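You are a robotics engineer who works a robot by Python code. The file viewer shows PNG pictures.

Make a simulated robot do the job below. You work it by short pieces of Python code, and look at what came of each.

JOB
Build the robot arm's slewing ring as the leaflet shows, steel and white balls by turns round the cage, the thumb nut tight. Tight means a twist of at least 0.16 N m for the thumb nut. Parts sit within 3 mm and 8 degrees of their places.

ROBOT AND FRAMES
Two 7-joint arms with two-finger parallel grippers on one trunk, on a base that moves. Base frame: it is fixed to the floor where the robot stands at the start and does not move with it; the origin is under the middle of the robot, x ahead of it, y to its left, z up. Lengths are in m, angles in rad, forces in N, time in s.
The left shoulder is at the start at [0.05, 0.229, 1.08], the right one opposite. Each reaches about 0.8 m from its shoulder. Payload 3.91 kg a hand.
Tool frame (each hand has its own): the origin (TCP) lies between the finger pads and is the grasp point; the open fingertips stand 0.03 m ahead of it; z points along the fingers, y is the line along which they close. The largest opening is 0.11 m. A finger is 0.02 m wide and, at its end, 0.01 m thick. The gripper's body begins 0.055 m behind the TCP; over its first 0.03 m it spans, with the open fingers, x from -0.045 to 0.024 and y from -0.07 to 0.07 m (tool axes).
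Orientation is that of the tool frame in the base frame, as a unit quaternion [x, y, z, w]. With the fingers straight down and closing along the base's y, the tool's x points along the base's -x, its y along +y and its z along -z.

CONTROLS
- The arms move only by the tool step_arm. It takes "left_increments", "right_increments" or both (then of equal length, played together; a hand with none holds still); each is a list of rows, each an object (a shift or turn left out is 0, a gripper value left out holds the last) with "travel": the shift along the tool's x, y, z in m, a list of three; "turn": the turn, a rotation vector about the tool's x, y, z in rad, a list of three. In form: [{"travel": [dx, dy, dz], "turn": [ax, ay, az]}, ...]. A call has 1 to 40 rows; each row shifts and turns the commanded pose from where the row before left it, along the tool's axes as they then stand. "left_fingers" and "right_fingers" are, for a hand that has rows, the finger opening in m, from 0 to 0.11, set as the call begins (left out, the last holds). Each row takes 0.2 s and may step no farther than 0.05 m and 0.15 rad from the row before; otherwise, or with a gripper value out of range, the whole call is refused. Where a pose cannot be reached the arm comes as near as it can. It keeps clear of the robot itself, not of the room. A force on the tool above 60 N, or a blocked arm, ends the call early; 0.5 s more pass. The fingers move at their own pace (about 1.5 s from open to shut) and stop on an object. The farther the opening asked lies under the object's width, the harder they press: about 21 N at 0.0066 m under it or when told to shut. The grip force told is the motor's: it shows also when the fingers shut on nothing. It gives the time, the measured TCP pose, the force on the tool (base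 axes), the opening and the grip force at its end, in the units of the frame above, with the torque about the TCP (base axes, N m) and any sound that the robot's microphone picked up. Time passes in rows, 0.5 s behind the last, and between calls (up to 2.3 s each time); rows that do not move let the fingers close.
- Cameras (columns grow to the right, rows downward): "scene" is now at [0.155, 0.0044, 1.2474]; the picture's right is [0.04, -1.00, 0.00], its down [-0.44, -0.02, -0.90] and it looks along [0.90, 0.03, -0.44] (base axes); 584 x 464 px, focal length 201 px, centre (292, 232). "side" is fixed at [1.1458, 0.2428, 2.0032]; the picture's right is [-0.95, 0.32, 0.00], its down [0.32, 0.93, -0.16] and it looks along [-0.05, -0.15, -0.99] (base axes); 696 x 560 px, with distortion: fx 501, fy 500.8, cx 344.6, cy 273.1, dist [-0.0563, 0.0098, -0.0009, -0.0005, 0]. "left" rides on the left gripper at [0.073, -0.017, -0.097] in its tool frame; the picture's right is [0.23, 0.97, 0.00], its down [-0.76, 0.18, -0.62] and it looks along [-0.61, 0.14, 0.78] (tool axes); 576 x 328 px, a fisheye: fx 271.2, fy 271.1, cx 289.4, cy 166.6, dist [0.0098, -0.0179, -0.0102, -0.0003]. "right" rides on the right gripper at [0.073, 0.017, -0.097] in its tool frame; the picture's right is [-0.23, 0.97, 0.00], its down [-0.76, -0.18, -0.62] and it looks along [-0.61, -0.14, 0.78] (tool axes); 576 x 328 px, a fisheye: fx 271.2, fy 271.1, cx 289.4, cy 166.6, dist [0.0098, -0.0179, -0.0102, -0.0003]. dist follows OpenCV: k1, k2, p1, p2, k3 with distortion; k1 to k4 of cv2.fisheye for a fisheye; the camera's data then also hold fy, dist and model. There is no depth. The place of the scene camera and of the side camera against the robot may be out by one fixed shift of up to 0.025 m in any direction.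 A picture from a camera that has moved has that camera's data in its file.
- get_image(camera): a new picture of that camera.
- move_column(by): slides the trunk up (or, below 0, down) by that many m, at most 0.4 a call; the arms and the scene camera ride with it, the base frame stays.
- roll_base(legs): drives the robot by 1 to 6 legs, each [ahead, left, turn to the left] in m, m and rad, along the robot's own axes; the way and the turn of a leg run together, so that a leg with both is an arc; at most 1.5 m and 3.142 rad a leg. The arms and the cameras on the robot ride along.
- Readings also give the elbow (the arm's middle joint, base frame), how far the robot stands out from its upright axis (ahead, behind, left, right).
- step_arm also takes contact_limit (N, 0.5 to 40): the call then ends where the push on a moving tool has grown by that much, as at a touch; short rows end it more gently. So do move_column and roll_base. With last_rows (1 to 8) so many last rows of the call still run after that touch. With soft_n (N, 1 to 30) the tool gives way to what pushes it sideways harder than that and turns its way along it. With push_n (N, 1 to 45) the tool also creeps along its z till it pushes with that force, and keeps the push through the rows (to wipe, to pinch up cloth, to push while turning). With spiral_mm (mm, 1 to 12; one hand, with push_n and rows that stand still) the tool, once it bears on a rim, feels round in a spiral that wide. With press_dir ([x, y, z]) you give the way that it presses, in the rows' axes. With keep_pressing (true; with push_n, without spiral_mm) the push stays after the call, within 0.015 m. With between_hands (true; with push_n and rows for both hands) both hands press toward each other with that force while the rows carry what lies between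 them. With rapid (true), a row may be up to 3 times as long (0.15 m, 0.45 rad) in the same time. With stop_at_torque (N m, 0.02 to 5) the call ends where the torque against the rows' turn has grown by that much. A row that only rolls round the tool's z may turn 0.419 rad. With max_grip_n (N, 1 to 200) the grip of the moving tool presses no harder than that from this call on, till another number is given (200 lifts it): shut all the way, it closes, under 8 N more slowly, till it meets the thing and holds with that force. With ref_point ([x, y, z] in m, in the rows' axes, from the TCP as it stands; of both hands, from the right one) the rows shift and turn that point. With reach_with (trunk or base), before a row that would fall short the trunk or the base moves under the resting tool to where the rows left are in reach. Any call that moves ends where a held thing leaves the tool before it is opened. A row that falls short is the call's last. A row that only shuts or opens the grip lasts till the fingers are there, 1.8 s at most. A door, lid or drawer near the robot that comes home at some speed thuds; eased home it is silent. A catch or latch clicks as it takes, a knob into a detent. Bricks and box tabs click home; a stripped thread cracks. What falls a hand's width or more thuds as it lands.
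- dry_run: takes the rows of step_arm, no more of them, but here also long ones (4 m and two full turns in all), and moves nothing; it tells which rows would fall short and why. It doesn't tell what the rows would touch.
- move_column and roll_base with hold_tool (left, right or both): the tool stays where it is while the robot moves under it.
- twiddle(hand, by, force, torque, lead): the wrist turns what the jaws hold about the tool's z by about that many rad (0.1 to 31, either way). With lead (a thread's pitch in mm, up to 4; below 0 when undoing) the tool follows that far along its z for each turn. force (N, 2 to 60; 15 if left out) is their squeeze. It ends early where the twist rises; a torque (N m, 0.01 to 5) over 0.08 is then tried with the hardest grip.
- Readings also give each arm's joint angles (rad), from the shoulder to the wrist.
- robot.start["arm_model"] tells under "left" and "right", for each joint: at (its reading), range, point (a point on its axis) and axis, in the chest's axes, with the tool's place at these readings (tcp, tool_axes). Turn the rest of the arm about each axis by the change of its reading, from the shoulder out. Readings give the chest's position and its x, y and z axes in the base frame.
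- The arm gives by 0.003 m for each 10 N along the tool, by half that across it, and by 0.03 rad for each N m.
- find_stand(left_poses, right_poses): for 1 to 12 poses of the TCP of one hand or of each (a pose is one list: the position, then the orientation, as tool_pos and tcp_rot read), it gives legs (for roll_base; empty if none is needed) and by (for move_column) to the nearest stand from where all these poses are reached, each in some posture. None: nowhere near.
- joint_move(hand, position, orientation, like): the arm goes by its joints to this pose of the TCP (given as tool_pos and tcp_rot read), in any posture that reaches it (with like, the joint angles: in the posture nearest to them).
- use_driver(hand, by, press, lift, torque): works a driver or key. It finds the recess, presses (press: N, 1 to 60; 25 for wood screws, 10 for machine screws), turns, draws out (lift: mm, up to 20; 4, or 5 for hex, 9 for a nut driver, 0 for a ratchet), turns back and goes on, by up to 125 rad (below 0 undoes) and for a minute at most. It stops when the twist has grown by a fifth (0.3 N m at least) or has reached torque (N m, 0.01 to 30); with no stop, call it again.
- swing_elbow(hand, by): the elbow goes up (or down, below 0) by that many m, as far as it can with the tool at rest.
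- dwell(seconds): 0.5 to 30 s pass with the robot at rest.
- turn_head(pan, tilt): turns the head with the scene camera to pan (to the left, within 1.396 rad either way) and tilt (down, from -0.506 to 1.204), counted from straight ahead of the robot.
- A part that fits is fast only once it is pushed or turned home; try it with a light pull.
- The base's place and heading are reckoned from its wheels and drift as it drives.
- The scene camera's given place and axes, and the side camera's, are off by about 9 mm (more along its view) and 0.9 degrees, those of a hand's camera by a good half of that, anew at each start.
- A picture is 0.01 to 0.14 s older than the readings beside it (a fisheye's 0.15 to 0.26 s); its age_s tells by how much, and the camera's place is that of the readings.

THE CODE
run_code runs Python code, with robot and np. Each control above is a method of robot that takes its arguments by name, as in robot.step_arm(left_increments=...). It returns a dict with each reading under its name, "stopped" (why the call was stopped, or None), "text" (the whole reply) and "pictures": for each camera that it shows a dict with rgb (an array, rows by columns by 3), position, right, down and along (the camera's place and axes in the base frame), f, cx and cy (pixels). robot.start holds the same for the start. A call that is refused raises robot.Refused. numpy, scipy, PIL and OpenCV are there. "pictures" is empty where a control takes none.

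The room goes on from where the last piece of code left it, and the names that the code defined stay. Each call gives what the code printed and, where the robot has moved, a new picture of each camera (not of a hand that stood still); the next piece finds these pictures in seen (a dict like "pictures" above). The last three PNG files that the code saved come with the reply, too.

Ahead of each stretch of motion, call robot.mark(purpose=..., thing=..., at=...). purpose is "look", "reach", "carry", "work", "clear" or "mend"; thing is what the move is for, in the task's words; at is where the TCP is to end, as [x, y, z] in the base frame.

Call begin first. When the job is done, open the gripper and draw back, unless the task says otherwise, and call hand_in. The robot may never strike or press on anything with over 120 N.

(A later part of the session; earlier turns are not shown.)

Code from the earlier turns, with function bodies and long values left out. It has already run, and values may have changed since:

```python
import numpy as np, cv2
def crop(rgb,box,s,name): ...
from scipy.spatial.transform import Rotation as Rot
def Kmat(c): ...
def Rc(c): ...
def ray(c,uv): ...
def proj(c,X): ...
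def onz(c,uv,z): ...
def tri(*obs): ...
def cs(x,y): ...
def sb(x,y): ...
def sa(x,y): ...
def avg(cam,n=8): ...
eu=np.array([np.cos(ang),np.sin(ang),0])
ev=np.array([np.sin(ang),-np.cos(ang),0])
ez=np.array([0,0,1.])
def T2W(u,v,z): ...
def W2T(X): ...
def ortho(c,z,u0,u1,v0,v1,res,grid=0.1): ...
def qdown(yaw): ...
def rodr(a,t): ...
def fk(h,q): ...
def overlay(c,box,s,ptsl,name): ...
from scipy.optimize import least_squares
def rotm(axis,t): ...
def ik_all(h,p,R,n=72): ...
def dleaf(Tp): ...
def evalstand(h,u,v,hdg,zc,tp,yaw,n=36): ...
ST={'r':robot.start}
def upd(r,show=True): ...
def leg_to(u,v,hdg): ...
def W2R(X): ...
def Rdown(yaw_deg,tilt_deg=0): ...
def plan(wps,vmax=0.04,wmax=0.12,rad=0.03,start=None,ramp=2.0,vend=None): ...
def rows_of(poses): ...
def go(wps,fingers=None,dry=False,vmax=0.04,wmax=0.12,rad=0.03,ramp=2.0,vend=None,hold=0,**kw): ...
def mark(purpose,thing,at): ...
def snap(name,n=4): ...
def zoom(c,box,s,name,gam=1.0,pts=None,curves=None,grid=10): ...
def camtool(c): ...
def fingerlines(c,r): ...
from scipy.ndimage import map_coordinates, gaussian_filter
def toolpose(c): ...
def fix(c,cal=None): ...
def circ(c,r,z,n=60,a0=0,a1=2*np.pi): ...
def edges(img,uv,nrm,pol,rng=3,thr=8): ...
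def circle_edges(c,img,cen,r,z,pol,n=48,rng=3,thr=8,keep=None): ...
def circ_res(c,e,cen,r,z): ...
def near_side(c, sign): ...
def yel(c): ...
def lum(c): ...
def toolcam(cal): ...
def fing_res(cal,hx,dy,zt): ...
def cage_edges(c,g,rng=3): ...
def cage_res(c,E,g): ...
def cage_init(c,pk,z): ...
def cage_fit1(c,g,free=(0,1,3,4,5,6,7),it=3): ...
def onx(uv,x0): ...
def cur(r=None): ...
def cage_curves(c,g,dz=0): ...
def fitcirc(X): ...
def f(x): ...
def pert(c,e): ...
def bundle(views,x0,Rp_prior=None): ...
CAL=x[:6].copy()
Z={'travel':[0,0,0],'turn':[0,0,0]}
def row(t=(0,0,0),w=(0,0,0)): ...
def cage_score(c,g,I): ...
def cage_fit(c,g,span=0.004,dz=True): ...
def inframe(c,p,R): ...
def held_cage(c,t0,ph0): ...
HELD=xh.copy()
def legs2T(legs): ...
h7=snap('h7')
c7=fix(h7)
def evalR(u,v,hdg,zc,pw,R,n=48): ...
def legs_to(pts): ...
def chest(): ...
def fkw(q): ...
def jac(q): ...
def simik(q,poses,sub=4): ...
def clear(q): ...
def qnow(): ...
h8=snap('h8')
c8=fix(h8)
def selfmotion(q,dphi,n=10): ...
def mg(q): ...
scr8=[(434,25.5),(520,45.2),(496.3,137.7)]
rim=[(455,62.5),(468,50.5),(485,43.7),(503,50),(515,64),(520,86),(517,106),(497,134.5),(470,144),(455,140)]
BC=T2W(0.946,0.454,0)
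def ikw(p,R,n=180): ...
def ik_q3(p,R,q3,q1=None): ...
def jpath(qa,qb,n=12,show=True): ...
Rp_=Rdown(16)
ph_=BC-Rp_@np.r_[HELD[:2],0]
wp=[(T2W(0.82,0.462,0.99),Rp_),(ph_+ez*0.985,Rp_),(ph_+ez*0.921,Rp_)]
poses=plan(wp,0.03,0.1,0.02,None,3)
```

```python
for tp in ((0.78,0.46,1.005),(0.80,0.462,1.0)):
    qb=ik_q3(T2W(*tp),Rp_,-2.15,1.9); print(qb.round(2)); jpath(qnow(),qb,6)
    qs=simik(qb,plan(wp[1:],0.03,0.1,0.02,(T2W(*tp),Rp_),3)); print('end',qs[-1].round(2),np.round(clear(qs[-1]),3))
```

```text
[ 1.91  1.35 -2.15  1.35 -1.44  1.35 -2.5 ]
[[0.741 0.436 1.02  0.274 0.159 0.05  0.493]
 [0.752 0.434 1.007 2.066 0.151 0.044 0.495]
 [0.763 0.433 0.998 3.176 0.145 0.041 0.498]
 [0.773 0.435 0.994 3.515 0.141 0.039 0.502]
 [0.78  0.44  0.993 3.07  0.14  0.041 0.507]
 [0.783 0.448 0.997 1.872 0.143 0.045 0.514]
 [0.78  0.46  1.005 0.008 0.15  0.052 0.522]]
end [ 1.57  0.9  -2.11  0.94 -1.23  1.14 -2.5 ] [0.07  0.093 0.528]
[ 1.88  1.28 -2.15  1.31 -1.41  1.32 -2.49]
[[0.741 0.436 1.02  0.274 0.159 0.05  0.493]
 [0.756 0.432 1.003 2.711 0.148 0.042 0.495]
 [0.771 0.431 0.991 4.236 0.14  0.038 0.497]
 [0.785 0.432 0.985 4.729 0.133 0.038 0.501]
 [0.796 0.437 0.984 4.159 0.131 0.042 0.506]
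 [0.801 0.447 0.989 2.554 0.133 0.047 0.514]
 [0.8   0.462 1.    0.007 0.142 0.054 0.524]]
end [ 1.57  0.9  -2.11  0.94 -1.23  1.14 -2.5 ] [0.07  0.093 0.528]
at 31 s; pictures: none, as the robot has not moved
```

```python
def jmove(p,R,like):
    r=upd(robot.joint_move(hand='right',position=[float(v) for v in p],orientation=[float(v) for v in Rot.from_matrix(R).as_quat()],like=[float(v) for v in like]))
    print('   dq from like',(qnow()-like).round(2),'err mm',((cur()[0]-p)*1000).round(1)); return r
def safe_go(wps,minclear=0.055,**kw):
    poses=plan(wps,kw.get('vmax',0.04),kw.get('wmax',0.12),kw.get('rad',0.03),None,kw.get('ramp',2.0),kw.get('vend'))
    qs=simik(qnow(),poses); cl=np.array([clear(x) for x in qs]); m=min(mg(x) for x in qs)
    print('pred q',qs[-1].round(2),'clear',cl.min(0)[:2].round(3),'vmax',cl[:,2].max().round(3),'margin',round(m,2))
    assert cl[:,0].min()>minclear and cl[:,1].min()>0.025 and m>0.05
    return go(wps,**kw)
tp=T2W(0.78,0.46,1.005); qb=ik_q3(tp,Rp_,-2.2,1.9)
jmove(tp,Rp_,qb)
h9=snap('h9')
safe_go([(T2W(0.85,0.464,0.988),Rp_),(ph_+ez*0.985,Rp_)],vmax=0.025,hold=1)
```

```text
t 33.5 stopped None | tcp [0.7809 0.461  1.0063] F [0.9, -0.5, 0.0] T [-0.01, 0.05, -0.01] w 0.0299 21.2
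   q [1.78, 1.354, -1.998, 1.344, -1.473, 1.367, -2.506] elbow [0.557 0.266 1.258] chest z 1.2469 {'stops so far': 1}
   dq from like [-0.17  0.01  0.2  -0.01 -0.04  0.03  0.  ] err mm [ 1.2 -1.2  2.4]
pred q [ 1.64  0.96 -1.98  1.03 -1.35  1.3  -2.45] clear [0.103 0.053] vmax 0.528 margin 0.5
t 35.3 stopped None | tcp [0.908  0.4633 0.9841] F [0.2, 0.1, 1.0] T [-0.02, 0.01, 0.02] w 0.0299 21.0
   q [1.644, 0.972, -1.957, 1.04, -1.363, 1.311, -2.435] elbow [0.675 0.283 1.247] chest z 1.2391 {"right joints allow a turn about the tool's z of": [5.411, -0.524], 'stops so far': 1}
   rows 8 err mm [0.  3.  0.1] rot [ 0.0016 -0.0038 -0.0057]
at 35 s; pictures: scene, right, side
```

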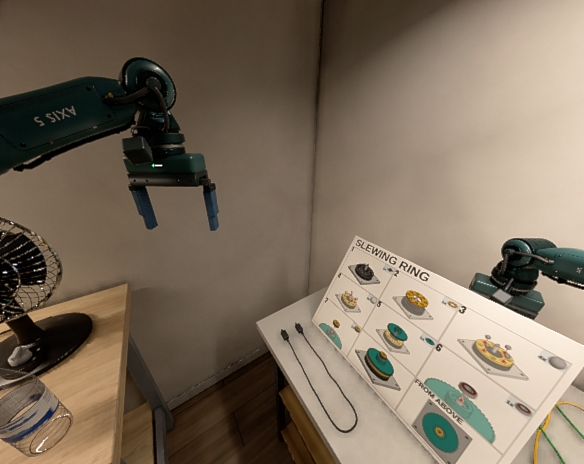

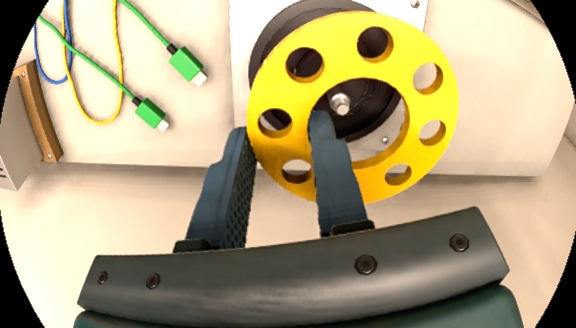

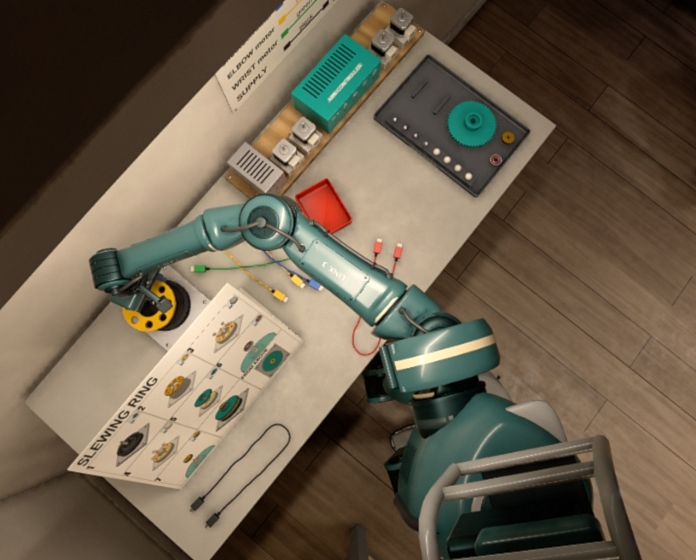

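```python
h10=snap('h10',6); c10=fix(h10); c9=fix(h9)
zoom(h10,(235,0,435,165),6,'a.png',0.55); zoom(h9,(370,0,540,165),6,'b.png',0.55); zoom(h10,(315,75,395,150),13,'c.png',0.5);
```

```text
at 35 s; pictures: a.png, b.png, c.png
```

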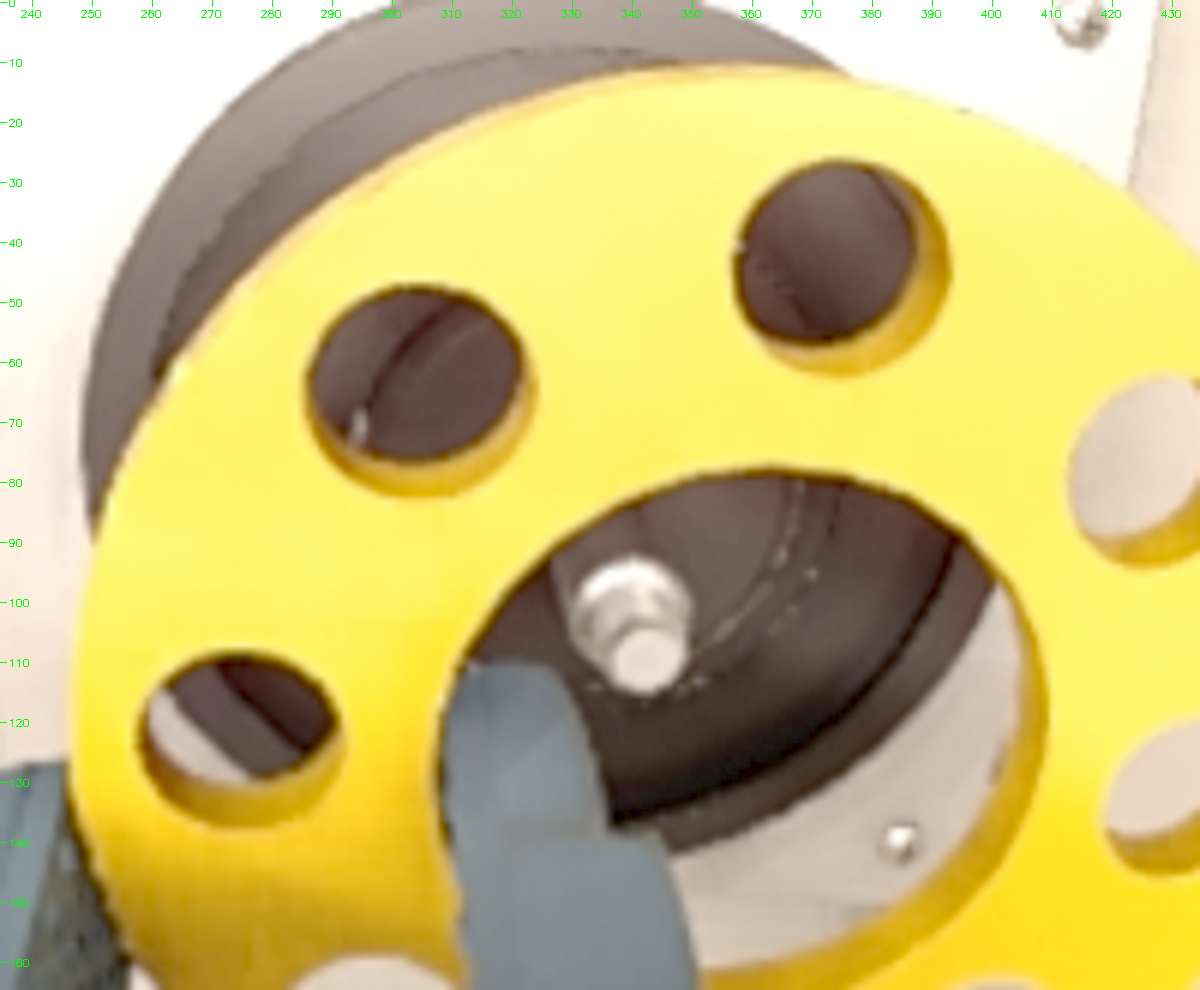

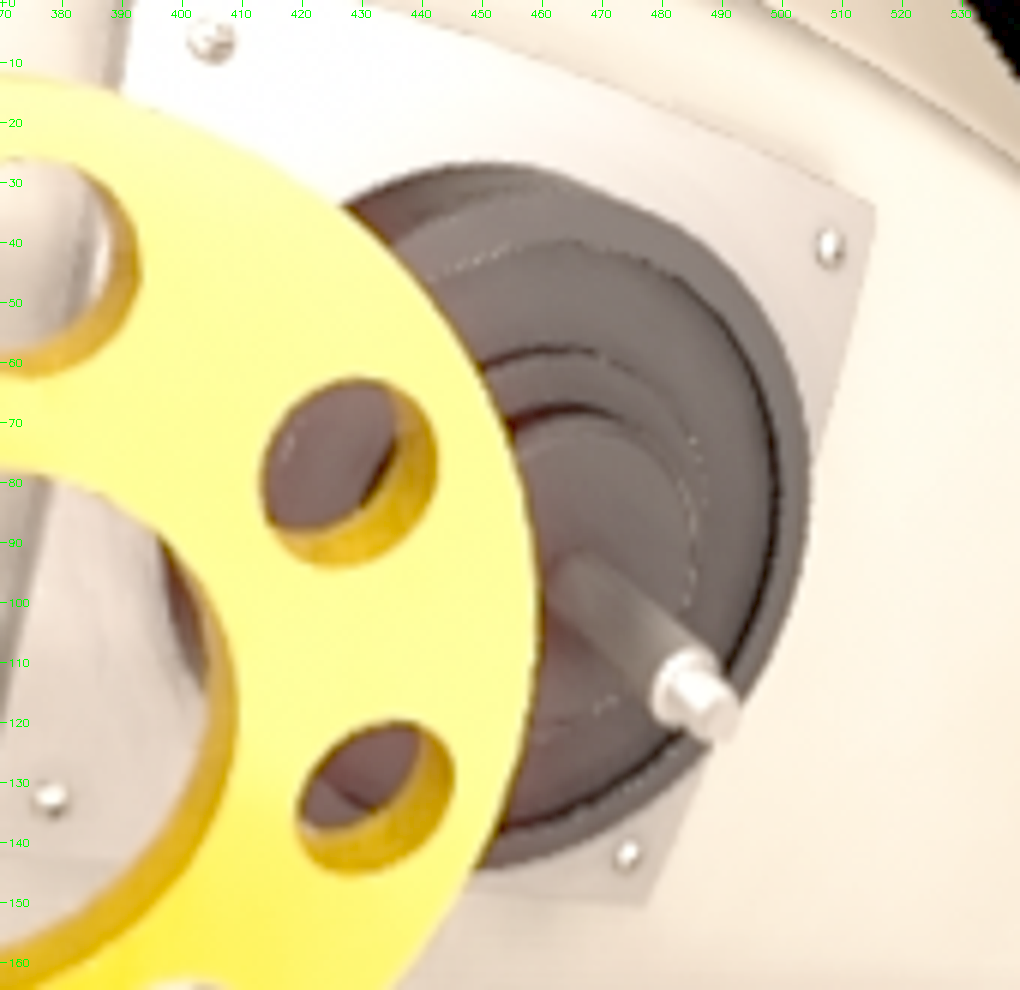

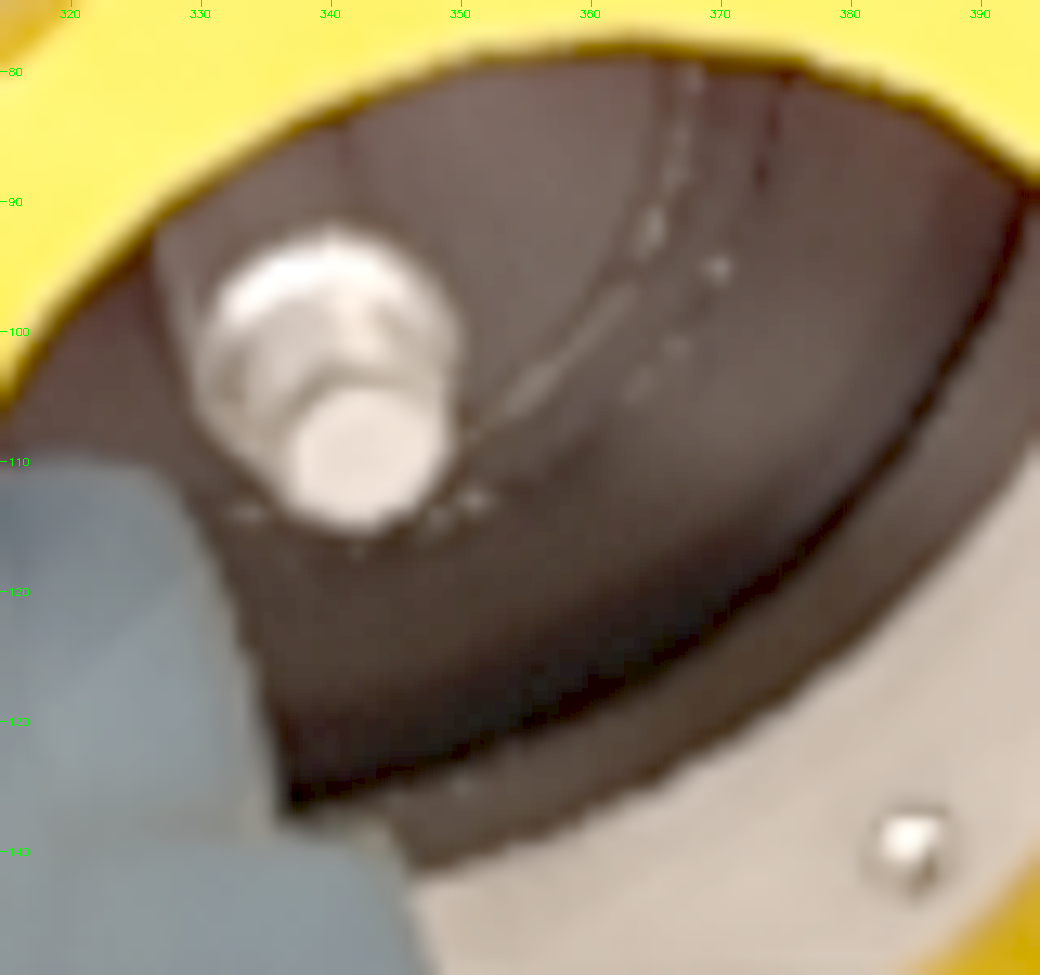

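```python
# base model: cx,cy,phi, zs (screw heads), a (half spacing), z0 (plate), z1 (race top), Rr, zsh (shoulder), zt (top)
def base_pts(b):
    cx,cy,phi,zs,a,z0,z1,Rr,zsh,zt=b; d={'top':[cx,cy,zt],'sh':[cx,cy,zsh]}
    e1=rotm('z',phi)@eu; e2=rotm('z',phi)@ev
    for n,(i,j) in dict(mm=(-1,-1),pm=(1,-1),pp=(1,1),mp=(-1,1)).items(): d[n]=np.array([cx,cy,zs])+a*(i*e1+j*e2)
    return d
def race_edges(c,b,rng=2.5):
    cx,cy,phi,zs,a,z0,z1,Rr,zsh,zt=b; I=lum(c); Y=yel(c)
    def k(sign,z):
        def kk(X,D,uv):
            v=X-c['position']; v[:,2]=0; v/=np.linalg.norm(v,axis=1)[:,None]
            qi=proj(c,X-0.002*D); qo=proj(c,X+0.002*D); m=lambda A,q:map_coordinates(A,[q[:,1],q[:,0]],order=1)
            return (sign*(v*D).sum(1)>0.15)&(m(I,qi)<100)&(m(I,qo)>110)&(m(Y,qo)<60)&(m(Y,qi)<30)
        return kk
    return circle_edges(c,I,(cx,cy),Rr,z1,1,160,rng,12,k(1,z1)),circle_edges(c,I,(cx,cy),Rr,z0,1,160,rng,12,k(-1,z0))
BOBS={'h7':(h7,dict(mm=(524.8,126),pm=(557.9,137.3),mp=(491.7,188.2),top=(549,189.3))),
      'h8':(h8,dict(mm=(434,25.5),pm=(520,45.2),pp=(496.3,137.7),top=(510.5,122),sh=(506,116.3))),
      'h9':(h9,dict(mm=(405,6.5),pm=(508,40.7),pp=(474.3,142),mp=(378,133),top=(488,118.5),sh=(483.7,113.2))),
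      'h10':(h10,dict(pp=(384.7,139.9),pm=(415,2.7),top=(342.8,109.7),sh=(340.2,101.8)))}
B=np.r_[BC[:2],0,0.868,0.063,0.866,0.89,0.058,0.93,0.94]; ERR=np.zeros((4,6))
for it in range(4):
    EE=[race_edges(pert(fix(c),e),B,3.5 if it<2 else 2) if it else (np.zeros((0,2)),)*2 for (c,o),e in zip(BOBS.values(),ERR)]
    def f(x):
        b=x[:10]; d=base_pts(b); out=[(b-B)/np.r_[1,1,1,1,1,0.01,0.01,0.01,1,1]]
        for i,(c,o) in enumerate(BOBS.values()):
            e=x[10+6*i:16+6*i]; cc=pert(fix(c),e); out+=[e[:3]/(0.001 if i else np.array([.005,.005,.001])),e[3:]/(0.002 if i else 0.004)]
            for n,uv in o.items(): out.append((proj(cc,d[n])-uv)/0.4)
            out+=[circ_res(cc,EE[i][0],b[:2],b[7],b[6])/0.8,circ_res(cc,EE[i][1],b[:2],b[7],b[5])/0.8]
        return np.concatenate(out)
    s=least_squares(f,np.r_[B,ERR.ravel()],x_scale=0.001,loss='soft_l1'); B=s.x[:10]; ERR=s.x[10:].reshape(4,6)
    print(B,W2T([*B[:2],0]),[len(e[0]) for e in EE],[len(e[1]) for e in EE],s.cost)
print(np.sqrt(np.diag(np.linalg.inv(s.jac.T@s.jac)))[:10]); print(ERR*1000)
cc=pert(c10,ERR[3]); tcm=toolcam(CAL)
def to_tool(cc,X): return tcm['position']+((np.array(X)-cc['position'])@Rc(cc).T)@Rc(tcm)
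print('top in tool',to_tool(cc,[B[0],B[1],B[9]]),'race centre in tool',to_tool(cc,[B[0],B[1],B[6]]),'held',HELD[:3])
zoom(h9,(370,0,540,165),6,'a.png',0.55,curves=[proj(pert(c9,ERR[2]),circ(B[:2],r_,z_)) for r_,z_ in ((B[7],B[6]),(B[7],B[5]),(0.0255,B[6]),(0.0255,B[6]+0.007),(0.006,B[8]),(0.004,B[9]))]);
```

```text
[1.5162 0.0011 0.0079 0.8718 0.0634 0.866  0.89   0.058  0.9339 0.9427] [0.9421 0.4523 0.    ] [0, 0, 0, 0] [0, 0, 0, 0] 15.97351382831249
[1.5163 0.0011 0.0069 0.8715 0.0636 0.872  0.8926 0.0584 0.9338 0.9426] [0.9423 0.4524 0.    ] [23, 25, 14, 15] [3, 2, 14, 1] 21.766040376066844
[1.5164 0.001  0.0062 0.8718 0.0635 0.8723 0.8935 0.0582 0.934  0.9427] [0.9423 0.4525 0.    ] [54, 78, 65, 42] [66, 24, 21, 0] 35.63664209695263
[1.5163 0.001  0.0062 0.8719 0.0635 0.8723 0.8937 0.0581 0.9341 0.9428] [0.9422 0.4524 0.    ] [31, 80, 65, 42] [62, 24, 21, 1] 35.475245430020166
[0.0016 0.0009 0.0025 0.0027 0.0007 0.0027 0.0025 0.0007 0.0021 0.002 ]
[[ 4.4682  1.6068  0.2828 -1.3054 -0.3073  1.9565]
 [-2.562  -0.3765  1.4395  0.1407 -0.6057 -0.7888]
 [ 1.4069  1.4173 -0.5365  0.5256  0.6078 -0.1257]
 [-0.0168 -0.6184 -0.7965 -0.7007 -5.7159  0.6426]]
top in tool [0.002  0.0349 0.042 ] race centre in tool [0.0023 0.0346 0.0911] held [0.0001 0.0405 0.0224]
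at 35 s; pictures: a.png
```

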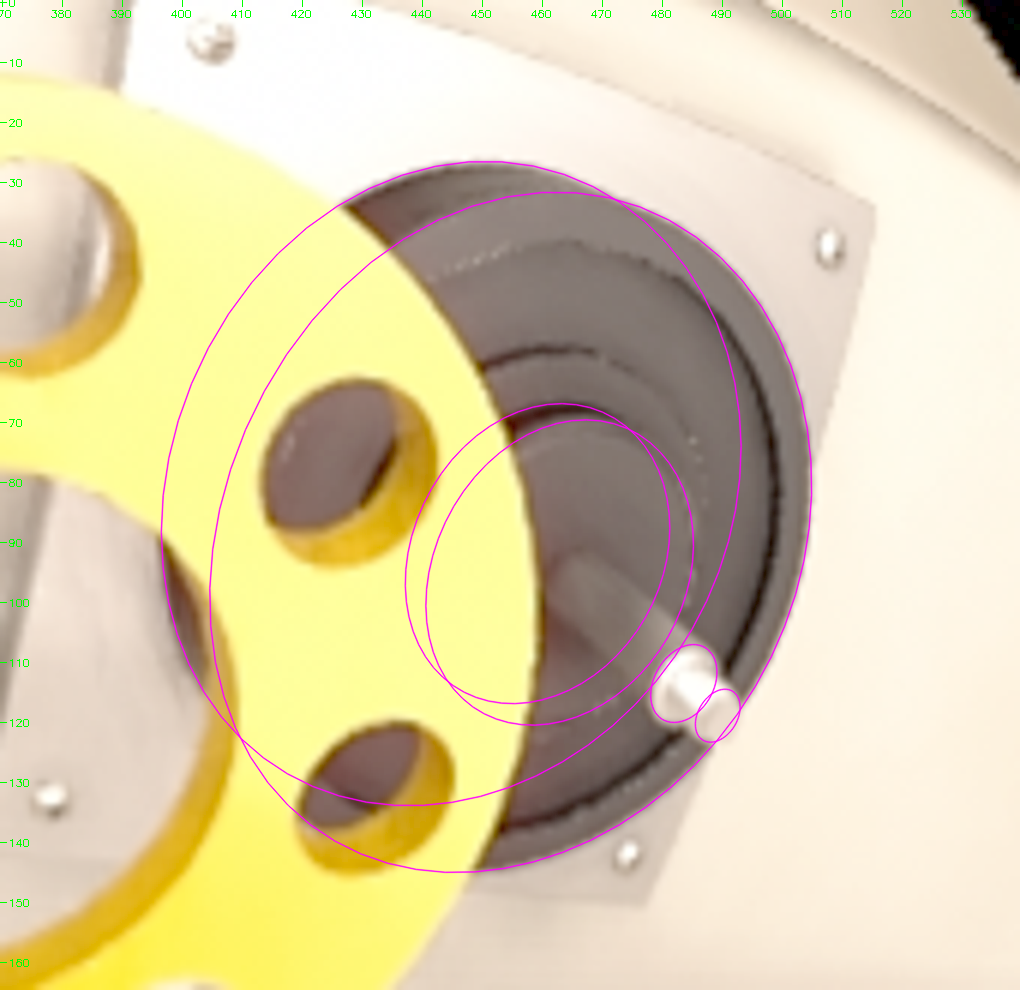

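```python
pm,Rm=toolpose(h9); CMD=[tp+Rp_@Rm.T@(ph_+ez*0.985-pm), Rp_@Rm.T@Rp_]
print('cmd-meas',(CMD[0]-cur()[0])*1000,Rot.from_matrix(CMD[1]@cur()[1].T).as_rotvec())
def go(wps,fingers=None,dry=False,vmax=0.04,wmax=0.12,rad=0.03,ramp=2.0,vend=None,hold=0,minclear=0.052,check=True,**kw):
    poses=plan(wps,vmax,wmax,rad,tuple(CMD),ramp,vend); rows=rows_of(poses)+[Z]*hold
    qs=simik(qnow(),poses); cl=np.array([clear(x) for x in qs]); m=min(mg(x) for x in qs)
    print('pred q',qs[-1].round(2),'clear',cl.min(0)[:2].round(3),'vmax',cl[:,2].max().round(3),'margin',round(m,2),'rows',len(rows))
    d=robot.dry_run(right_increments=rows)
    if dry: print(d['text']); return qs
    assert 'every row is in reach' in d['text'],d['text']
    if check: assert cl[:,0].min()>minclear and cl[:,1].min()>0.02 and m>0.03
    if fingers is not None: kw['right_fingers']=float(fingers)
    r=upd(robot.step_arm(right_increments=rows,**kw))
    p,R=cur(); print('   err mm',((p-poses[-1][0])*1000).round(1),'rot',Rot.from_matrix(R@poses[-1][1].T).as_rotvec().round(4))
    CMD[:]=[p,R] if r['stopped'] else list(poses[-1])
    return r
def jmove(p,R,like):
    r=upd(robot.joint_move(hand='right',position=[float(v) for v in p],orientation=[float(v) for v in Rot.from_matrix(R).as_quat()],like=[float(v) for v in like]))
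    print('   dq from like',(qnow()-like).round(2),'err mm',((cur()[0]-p)*1000).round(1)); CMD[:]=[np.array(p),R]; return r
def upd(r,show=True):
    ST['r']=r
    if show:
        print('t',r['time'],'stopped',r['stopped'],'| tcp',W2T(r['right_tool_pos']),'F',r['right_ft_force'],'T',r['right_wrist_torque'],'w',r['right_grip_width'],r['right_grip_force'])
        print('   q',r['right_joint angles'],'elbow',W2T(r['right_elbow']).round(3),'chest z',r['chest position'][2], {k:v for k,v in r.items() if k not in robot.start and k!='stops so far' and 'joints allow' not in k and not k.startswith('left')})
    return r
def base_fit(c,obs,cen0=None,B_=None,rot_sd=0.003):
    """camera pose against the fixed base model; returns corrected camera"""
    b=B if B_ is None else B_; d=base_pts(b); e=np.zeros(6); EE=(np.zeros((0,2)),)*2
    for it in range(4):
        if it or not obs: EE=race_edges(pert(c,e),b,3.5 if it<2 else 2)
        def f(e):
            cc=pert(c,e); out=[e[:3]/0.002,e[3:]/rot_sd,circ_res(cc,EE[0],b[:2],b[7],b[6])/0.8,circ_res(cc,EE[1],b[:2],b[7],b[5])/0.8]
            for n,uv in obs.items(): out.append((proj(cc,d[n])-uv)/0.4)
            return np.concatenate(out)
        s=least_squares(f,e,x_scale=0.001,loss='soft_l1'); e=s.x
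    print('base fit',(e*1000).round(1),len(EE[0]),len(EE[1]),round(s.cost,1)); return pert(c,e)
pt_=CMD[0]+CMD[1]@np.array([0.0022,-0.0059,0.0]); pt_[2]-=0.048
go([(pt_+ez*0.04,Rp_),(pt_,Rp_)],vmax=0.01,rad=0.008,hold=2,contact_limit=4)
```

```text
cmd-meas [-0.8596 -2.2707 -2.3165] [-0.0022  0.0011  0.0015]
pred q [ 1.54  0.95 -1.97  1.   -1.35  1.21 -2.47] clear [0.077 0.063] vmax 0.526 margin 0.54 rows 9
t 38.0 stopped None | tcp [0.9028 0.4625 0.9351] F [-0.2, -0.4, -1.5] T [0.02, -0.01, -0.02] w 0.0299 21.2
   q [1.534, 0.955, -1.951, 1.002, -1.356, 1.213, -2.464] elbow [0.681 0.285 1.226] chest z 1.2391 {'right_mean force': [0.37, -0.22, -0.67]}
   err mm [1.2 2.3 0.2] rot [ 0.0009 -0.0024  0.004 ]
at 38 s; pictures: scene, right, side
```

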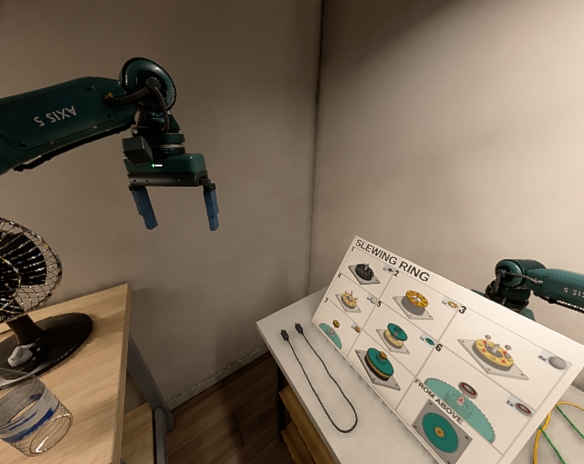

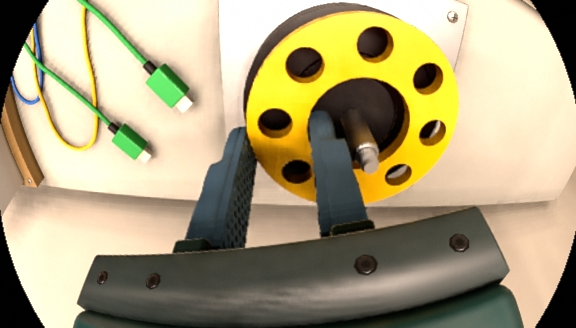

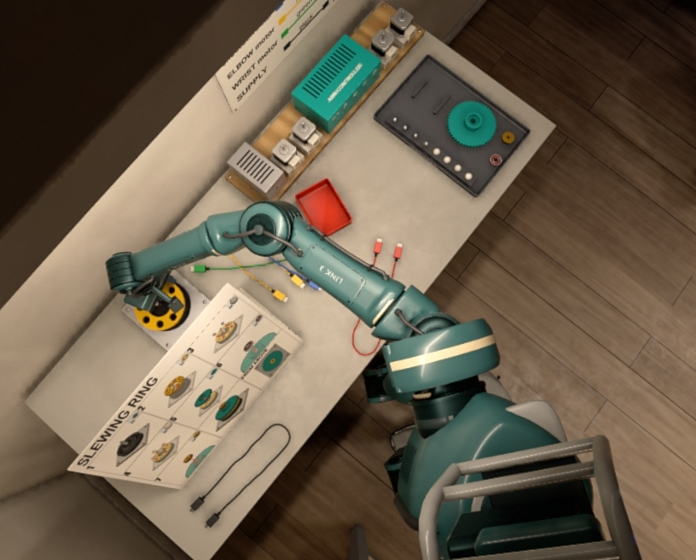

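```python
h11=snap('h11',6); c11=fix(h11)
def base_curves(cc): return [proj(cc,circ(B[:2],r_,z_)) for r_,z_ in ((B[7],B[6]),(B[7],B[5]),(0.0255,B[6]+0.006),(0.006,B[8]),(0.004,B[9]))]
zoom(h11,(230,0,470,215),5,'a.png',0.6,curves=base_curves(c11)); zoom(h11,(300,70,420,180),9,'b.png',0.55);
```

```text
at 38 s; pictures: a.png, b.png
```

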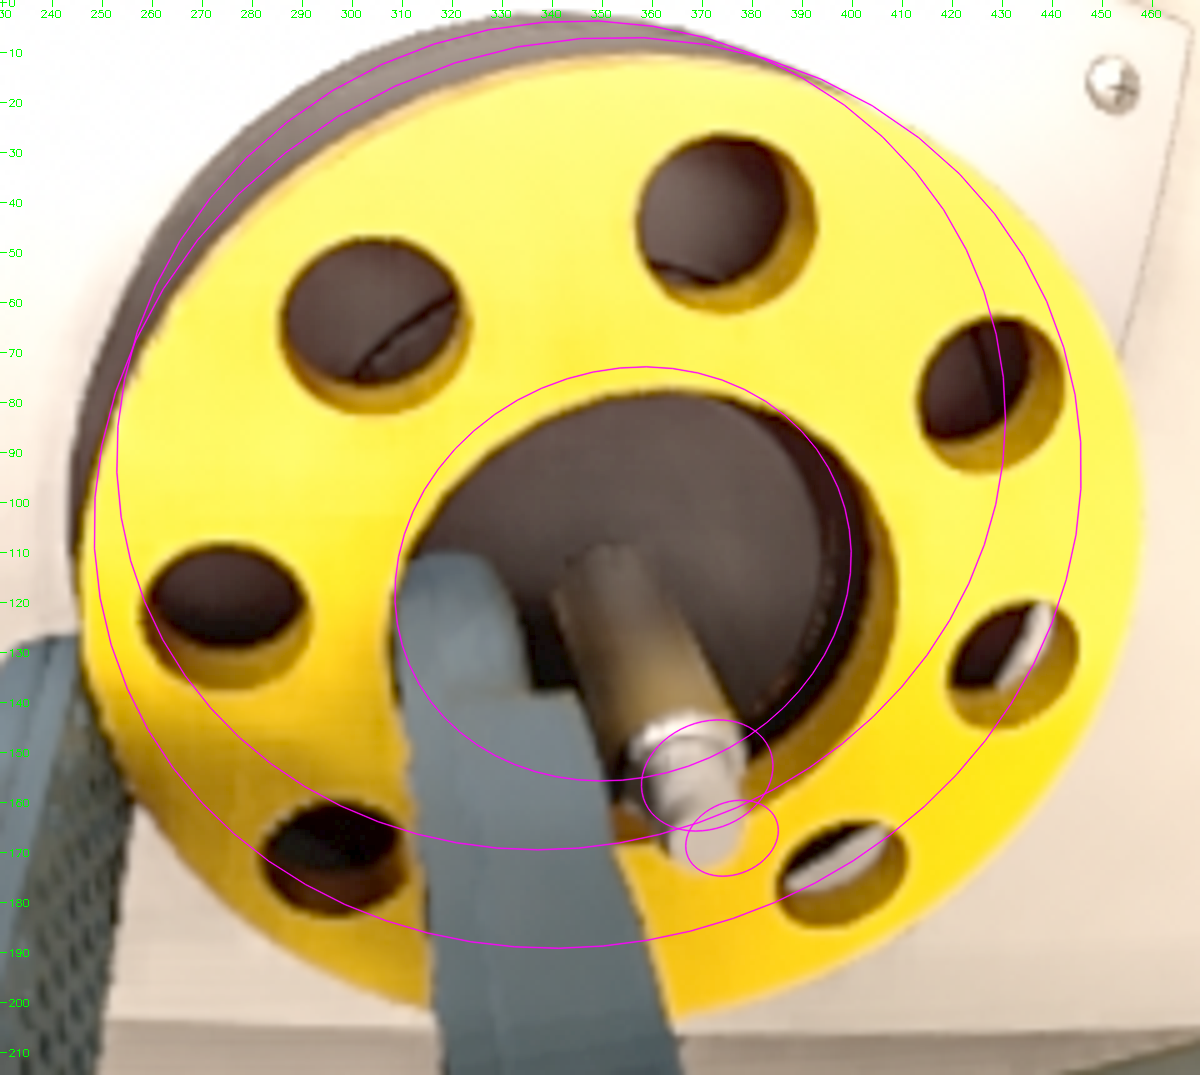

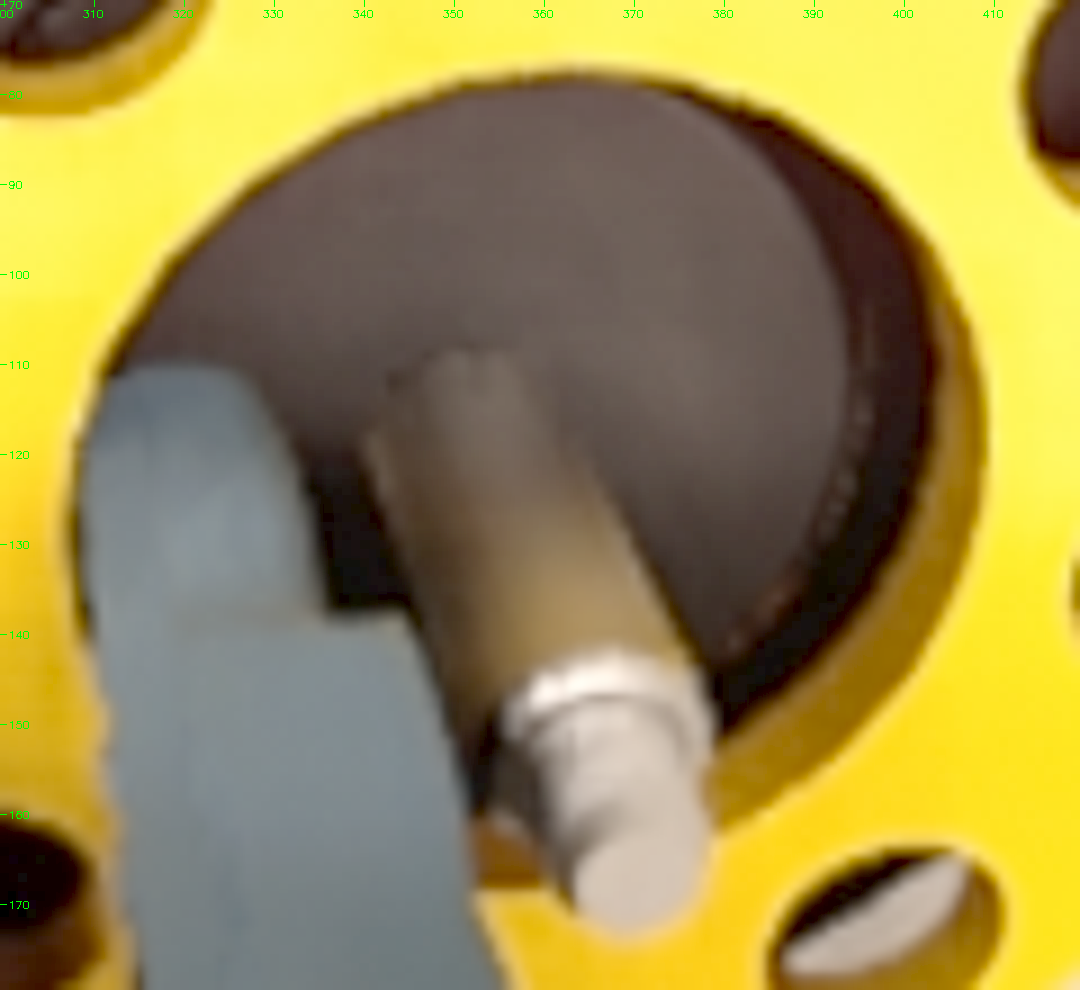

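```python
cc=base_fit(c11,dict(top=(370.3,167.3),sh=(367.2,152.7),pm=(452.2,16.2)))
xh,s_,cm=held_cage(h11,HELD[:3],HELD[5]); print(xh,s_)
print('spigot top in tool',to_tool(cc,[B[0],B[1],B[6]+0.007]),'post top',to_tool(cc,[B[0],B[1],B[9]]))
X=onz(cc,[(372,79.5),(383,87),(390.5,98),(393.7,112),(391.5,125),(386,135)],B[6]+0.007); print(np.linalg.norm(X[:,:2]-B[:2],axis=1))
X=onz(cc,[(396,105),(395.6,116),(393.5,124),(386,136.5)],B[6]+0.0055); print(np.linalg.norm(X[:,:2]-B[:2],axis=1))
zoom(h11,(230,0,470,215),5,'a.png',0.6,curves=base_curves(cc));
```

```text
base fit [ 1.9  0.8 -0.2 -0.4 -6.5  0.9] 10 9 10.6
[ 0.0004  0.0403  0.022  -0.0029  0.0035  1.3026] 0.34018213258046764
spigot top in tool [0.0001 0.0382 0.0346] post top [-0.0001  0.0385 -0.0075]
[0.0233 0.0234 0.0236 0.0242 0.0247 0.0249]
[0.0261 0.0262 0.0264 0.0266]
at 38 s; pictures: a.png
```

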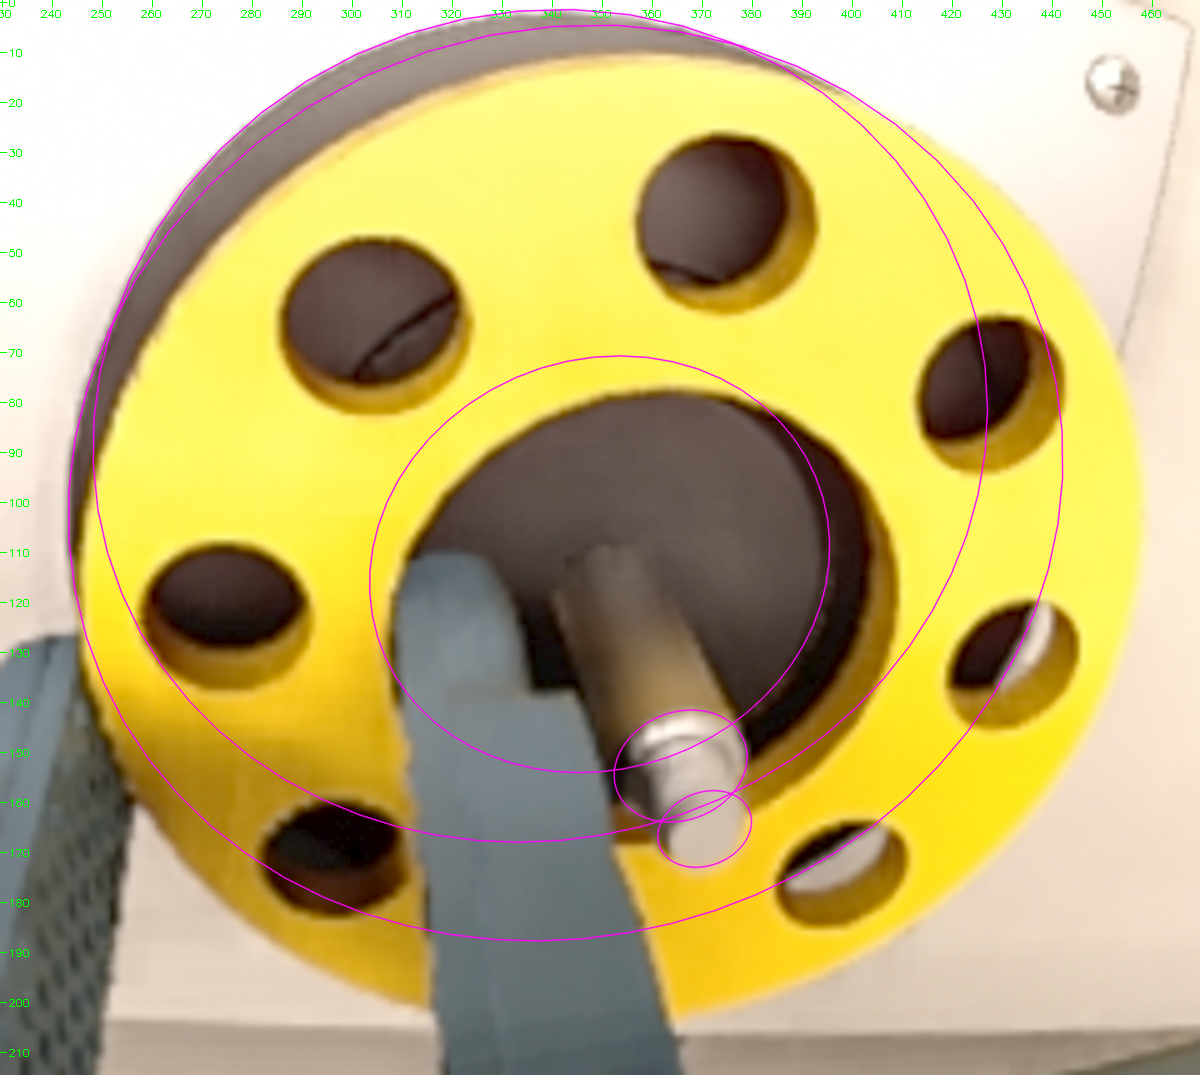

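```python
pt_=CMD[0]+CMD[1]@np.array([-0.0002,-0.0021,0.0])
go([(pt_-ez*0.0015,None),(pt_-ez*0.010,None)],vmax=0.0012,rad=0.001,ramp=0,contact_limit=2.5)
```

```text
pred q [ 1.51  0.95 -1.95  0.98 -1.35  1.2  -2.48] clear [0.073 0.085] vmax 0.527 margin 0.53 rows 10
t 39.7 stopped stopped in row 6 (right hand): the force on the tool changed by as much as was asked; the commanded pose now lies on the row's line, as far along as the tool got | tcp [0.8994 0.4636 0.9328] F [0.1, -0.1, 0.5] T [0.03, 0.02, 0.02] w 0.0299 21.1
   q [1.527, 0.958, -1.95, 0.995, -1.354, 1.208, -2.473] elbow [0.681 0.286 1.226] chest z 1.2391 {'stopped in row 6 (right hand)': "the force on the tool changed by as much as was asked; the commanded pose now lies on the row's line, as far along as the tool got"}
   err mm [1.5 0.3 8.3] rot [ 0.0011 -0.0035  0.0051]
at 40 s; pictures: scene, side
```

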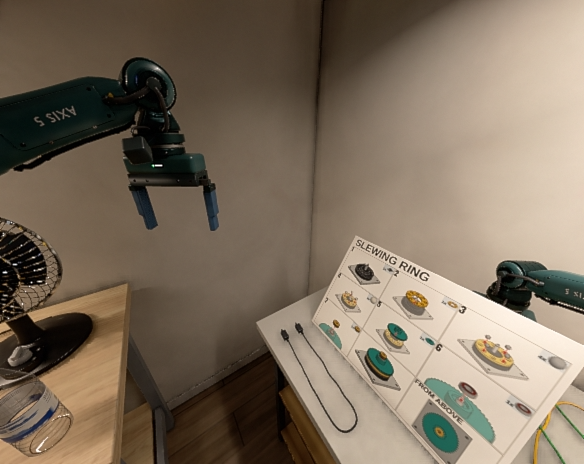

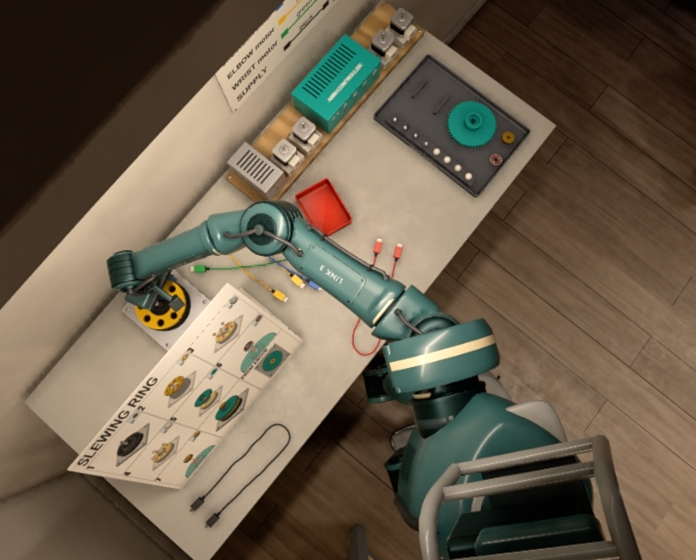

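```python
CMD[:]=[np.r_[pt_[:2],0.9326],Rp_]
h12=snap('h12',6); c12=fix(h12)
xh,s_,cm=held_cage(h12,HELD[:3],HELD[5]); print(xh,s_)
def shift_pt(ca,cb,uv,hs=9):
    A=lum(ca).astype(np.float32); Bm=lum(cb).astype(np.float32)
    T=cv2.getRectSubPix(A,(2*hs+1,2*hs+1),uv); W=cv2.getRectSubPix(Bm,(2*hs+25,2*hs+25),uv)
    T=cv2.resize(T,None,fx=4,fy=4,interpolation=cv2.INTER_CUBIC); W=cv2.resize(W,None,fx=4,fy=4,interpolation=cv2.INTER_CUBIC)
    m=cv2.matchTemplate(W,T,cv2.TM_CCOEFF_NORMED); _,v,_,l=cv2.minMaxLoc(m); return (uv[0]+l[0]/4-12,uv[1]+l[1]/4-12)
o=dict(sh=shift_pt(h11,h12,(367.2,152.7)),pm=shift_pt(h11,h12,(452.2,16.2),6)); print(o)
cc=base_fit(c12,o)
print('spigot top in tool',to_tool(cc,[B[0],B[1],B[6]+0.007]),'post top',to_tool(cc,[B[0],B[1],B[9]]))
zoom(h12,(230,0,470,215),5,'a.png',0.6,curves=base_curves(cc)); zoom(h12,(300,70,420,180),9,'b.png',0.55);
```

```text
[ 0.0003  0.0403  0.0221 -0.0026  0.003   1.3026] 0.3398816039369948
{'sh': (375.2, 153.7), 'pm': (458.2, 15.95)}
base fit [ 1.9  0.9 -0.9  3.8 -2.7  0.3] 0 10 2.7
spigot top in tool [0.001  0.0416 0.0317] post top [ 0.0009  0.0419 -0.0104]
at 40 s; pictures: a.png, b.png
```

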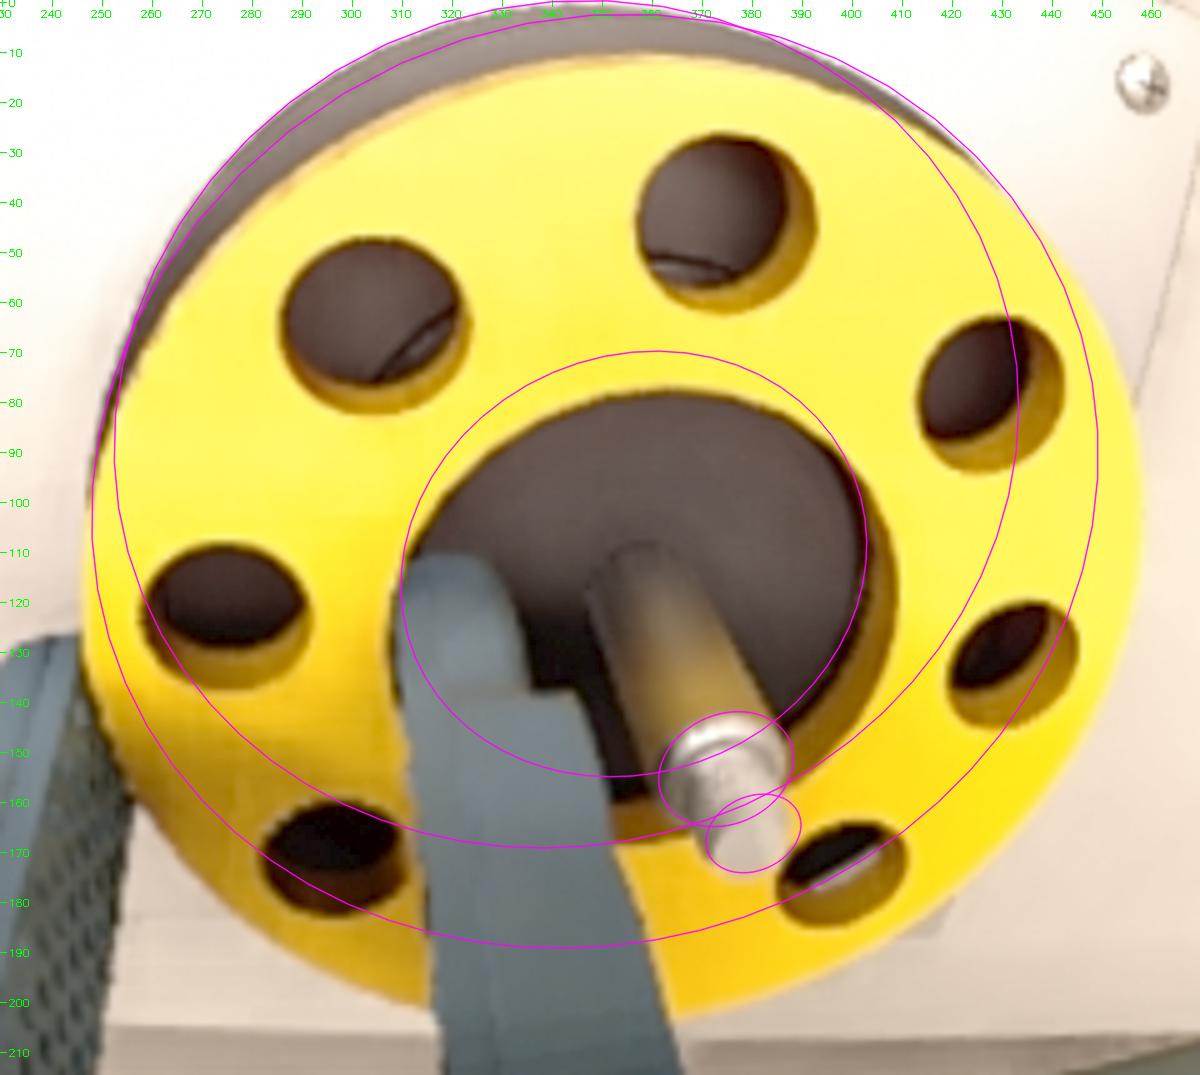

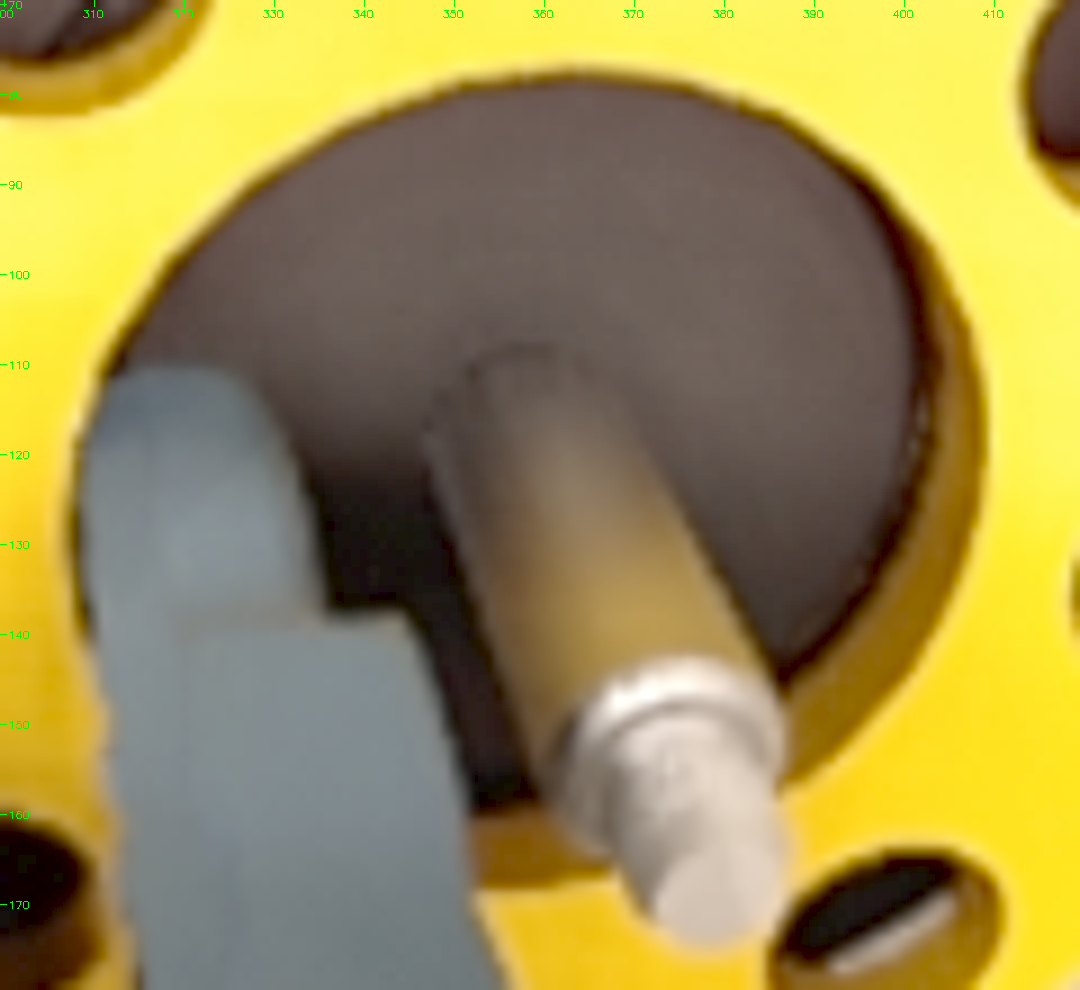

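```python
pt_=CMD[0]+CMD[1]@np.array([0.0005,0.001,0.0])
go([(pt_,None)],vmax=0.0008,ramp=0,hold=2)
h13=snap('h13',4); c13=fix(h13)
o=dict(sh=shift_pt(h11,h13,(367.2,152.7)),pm=shift_pt(h11,h13,(452.2,16.2),6)); print(o)
cc=base_fit(c13,o)
print('spigot top in tool',to_tool(cc,[B[0],B[1],B[6]+0.007]))
```

```text
pred q [ 1.53  0.96 -1.95  1.   -1.36  1.21 -2.47] clear [0.076 0.086] vmax 0.527 margin 0.53 rows 4
t 40.5 stopped None | tcp [0.8975 0.4629 0.9319] F [0.8, -0.2, 0.3] T [0.01, 0.07, -0.03] w 0.0299 21.1
   q [1.527, 0.962, -1.95, 1.002, -1.356, 1.208, -2.47] elbow [0.678 0.284 1.224] chest z 1.2391 {'right_mean force': [-0.03, 0.21, 0.08]}
   err mm [-1.  -0.9 -1. ] rot [ 0.0009 -0.0028  0.0036]
{'sh': (376.7, 154.95), 'pm': (458.95, 16.95)}
base fit [ 3.1  0.9  0.3  5.  -3.2  0.7] 0 9 3.8
spigot top in tool [0.0004 0.0421 0.0314]
at 41 s; pictures: scene, side
```

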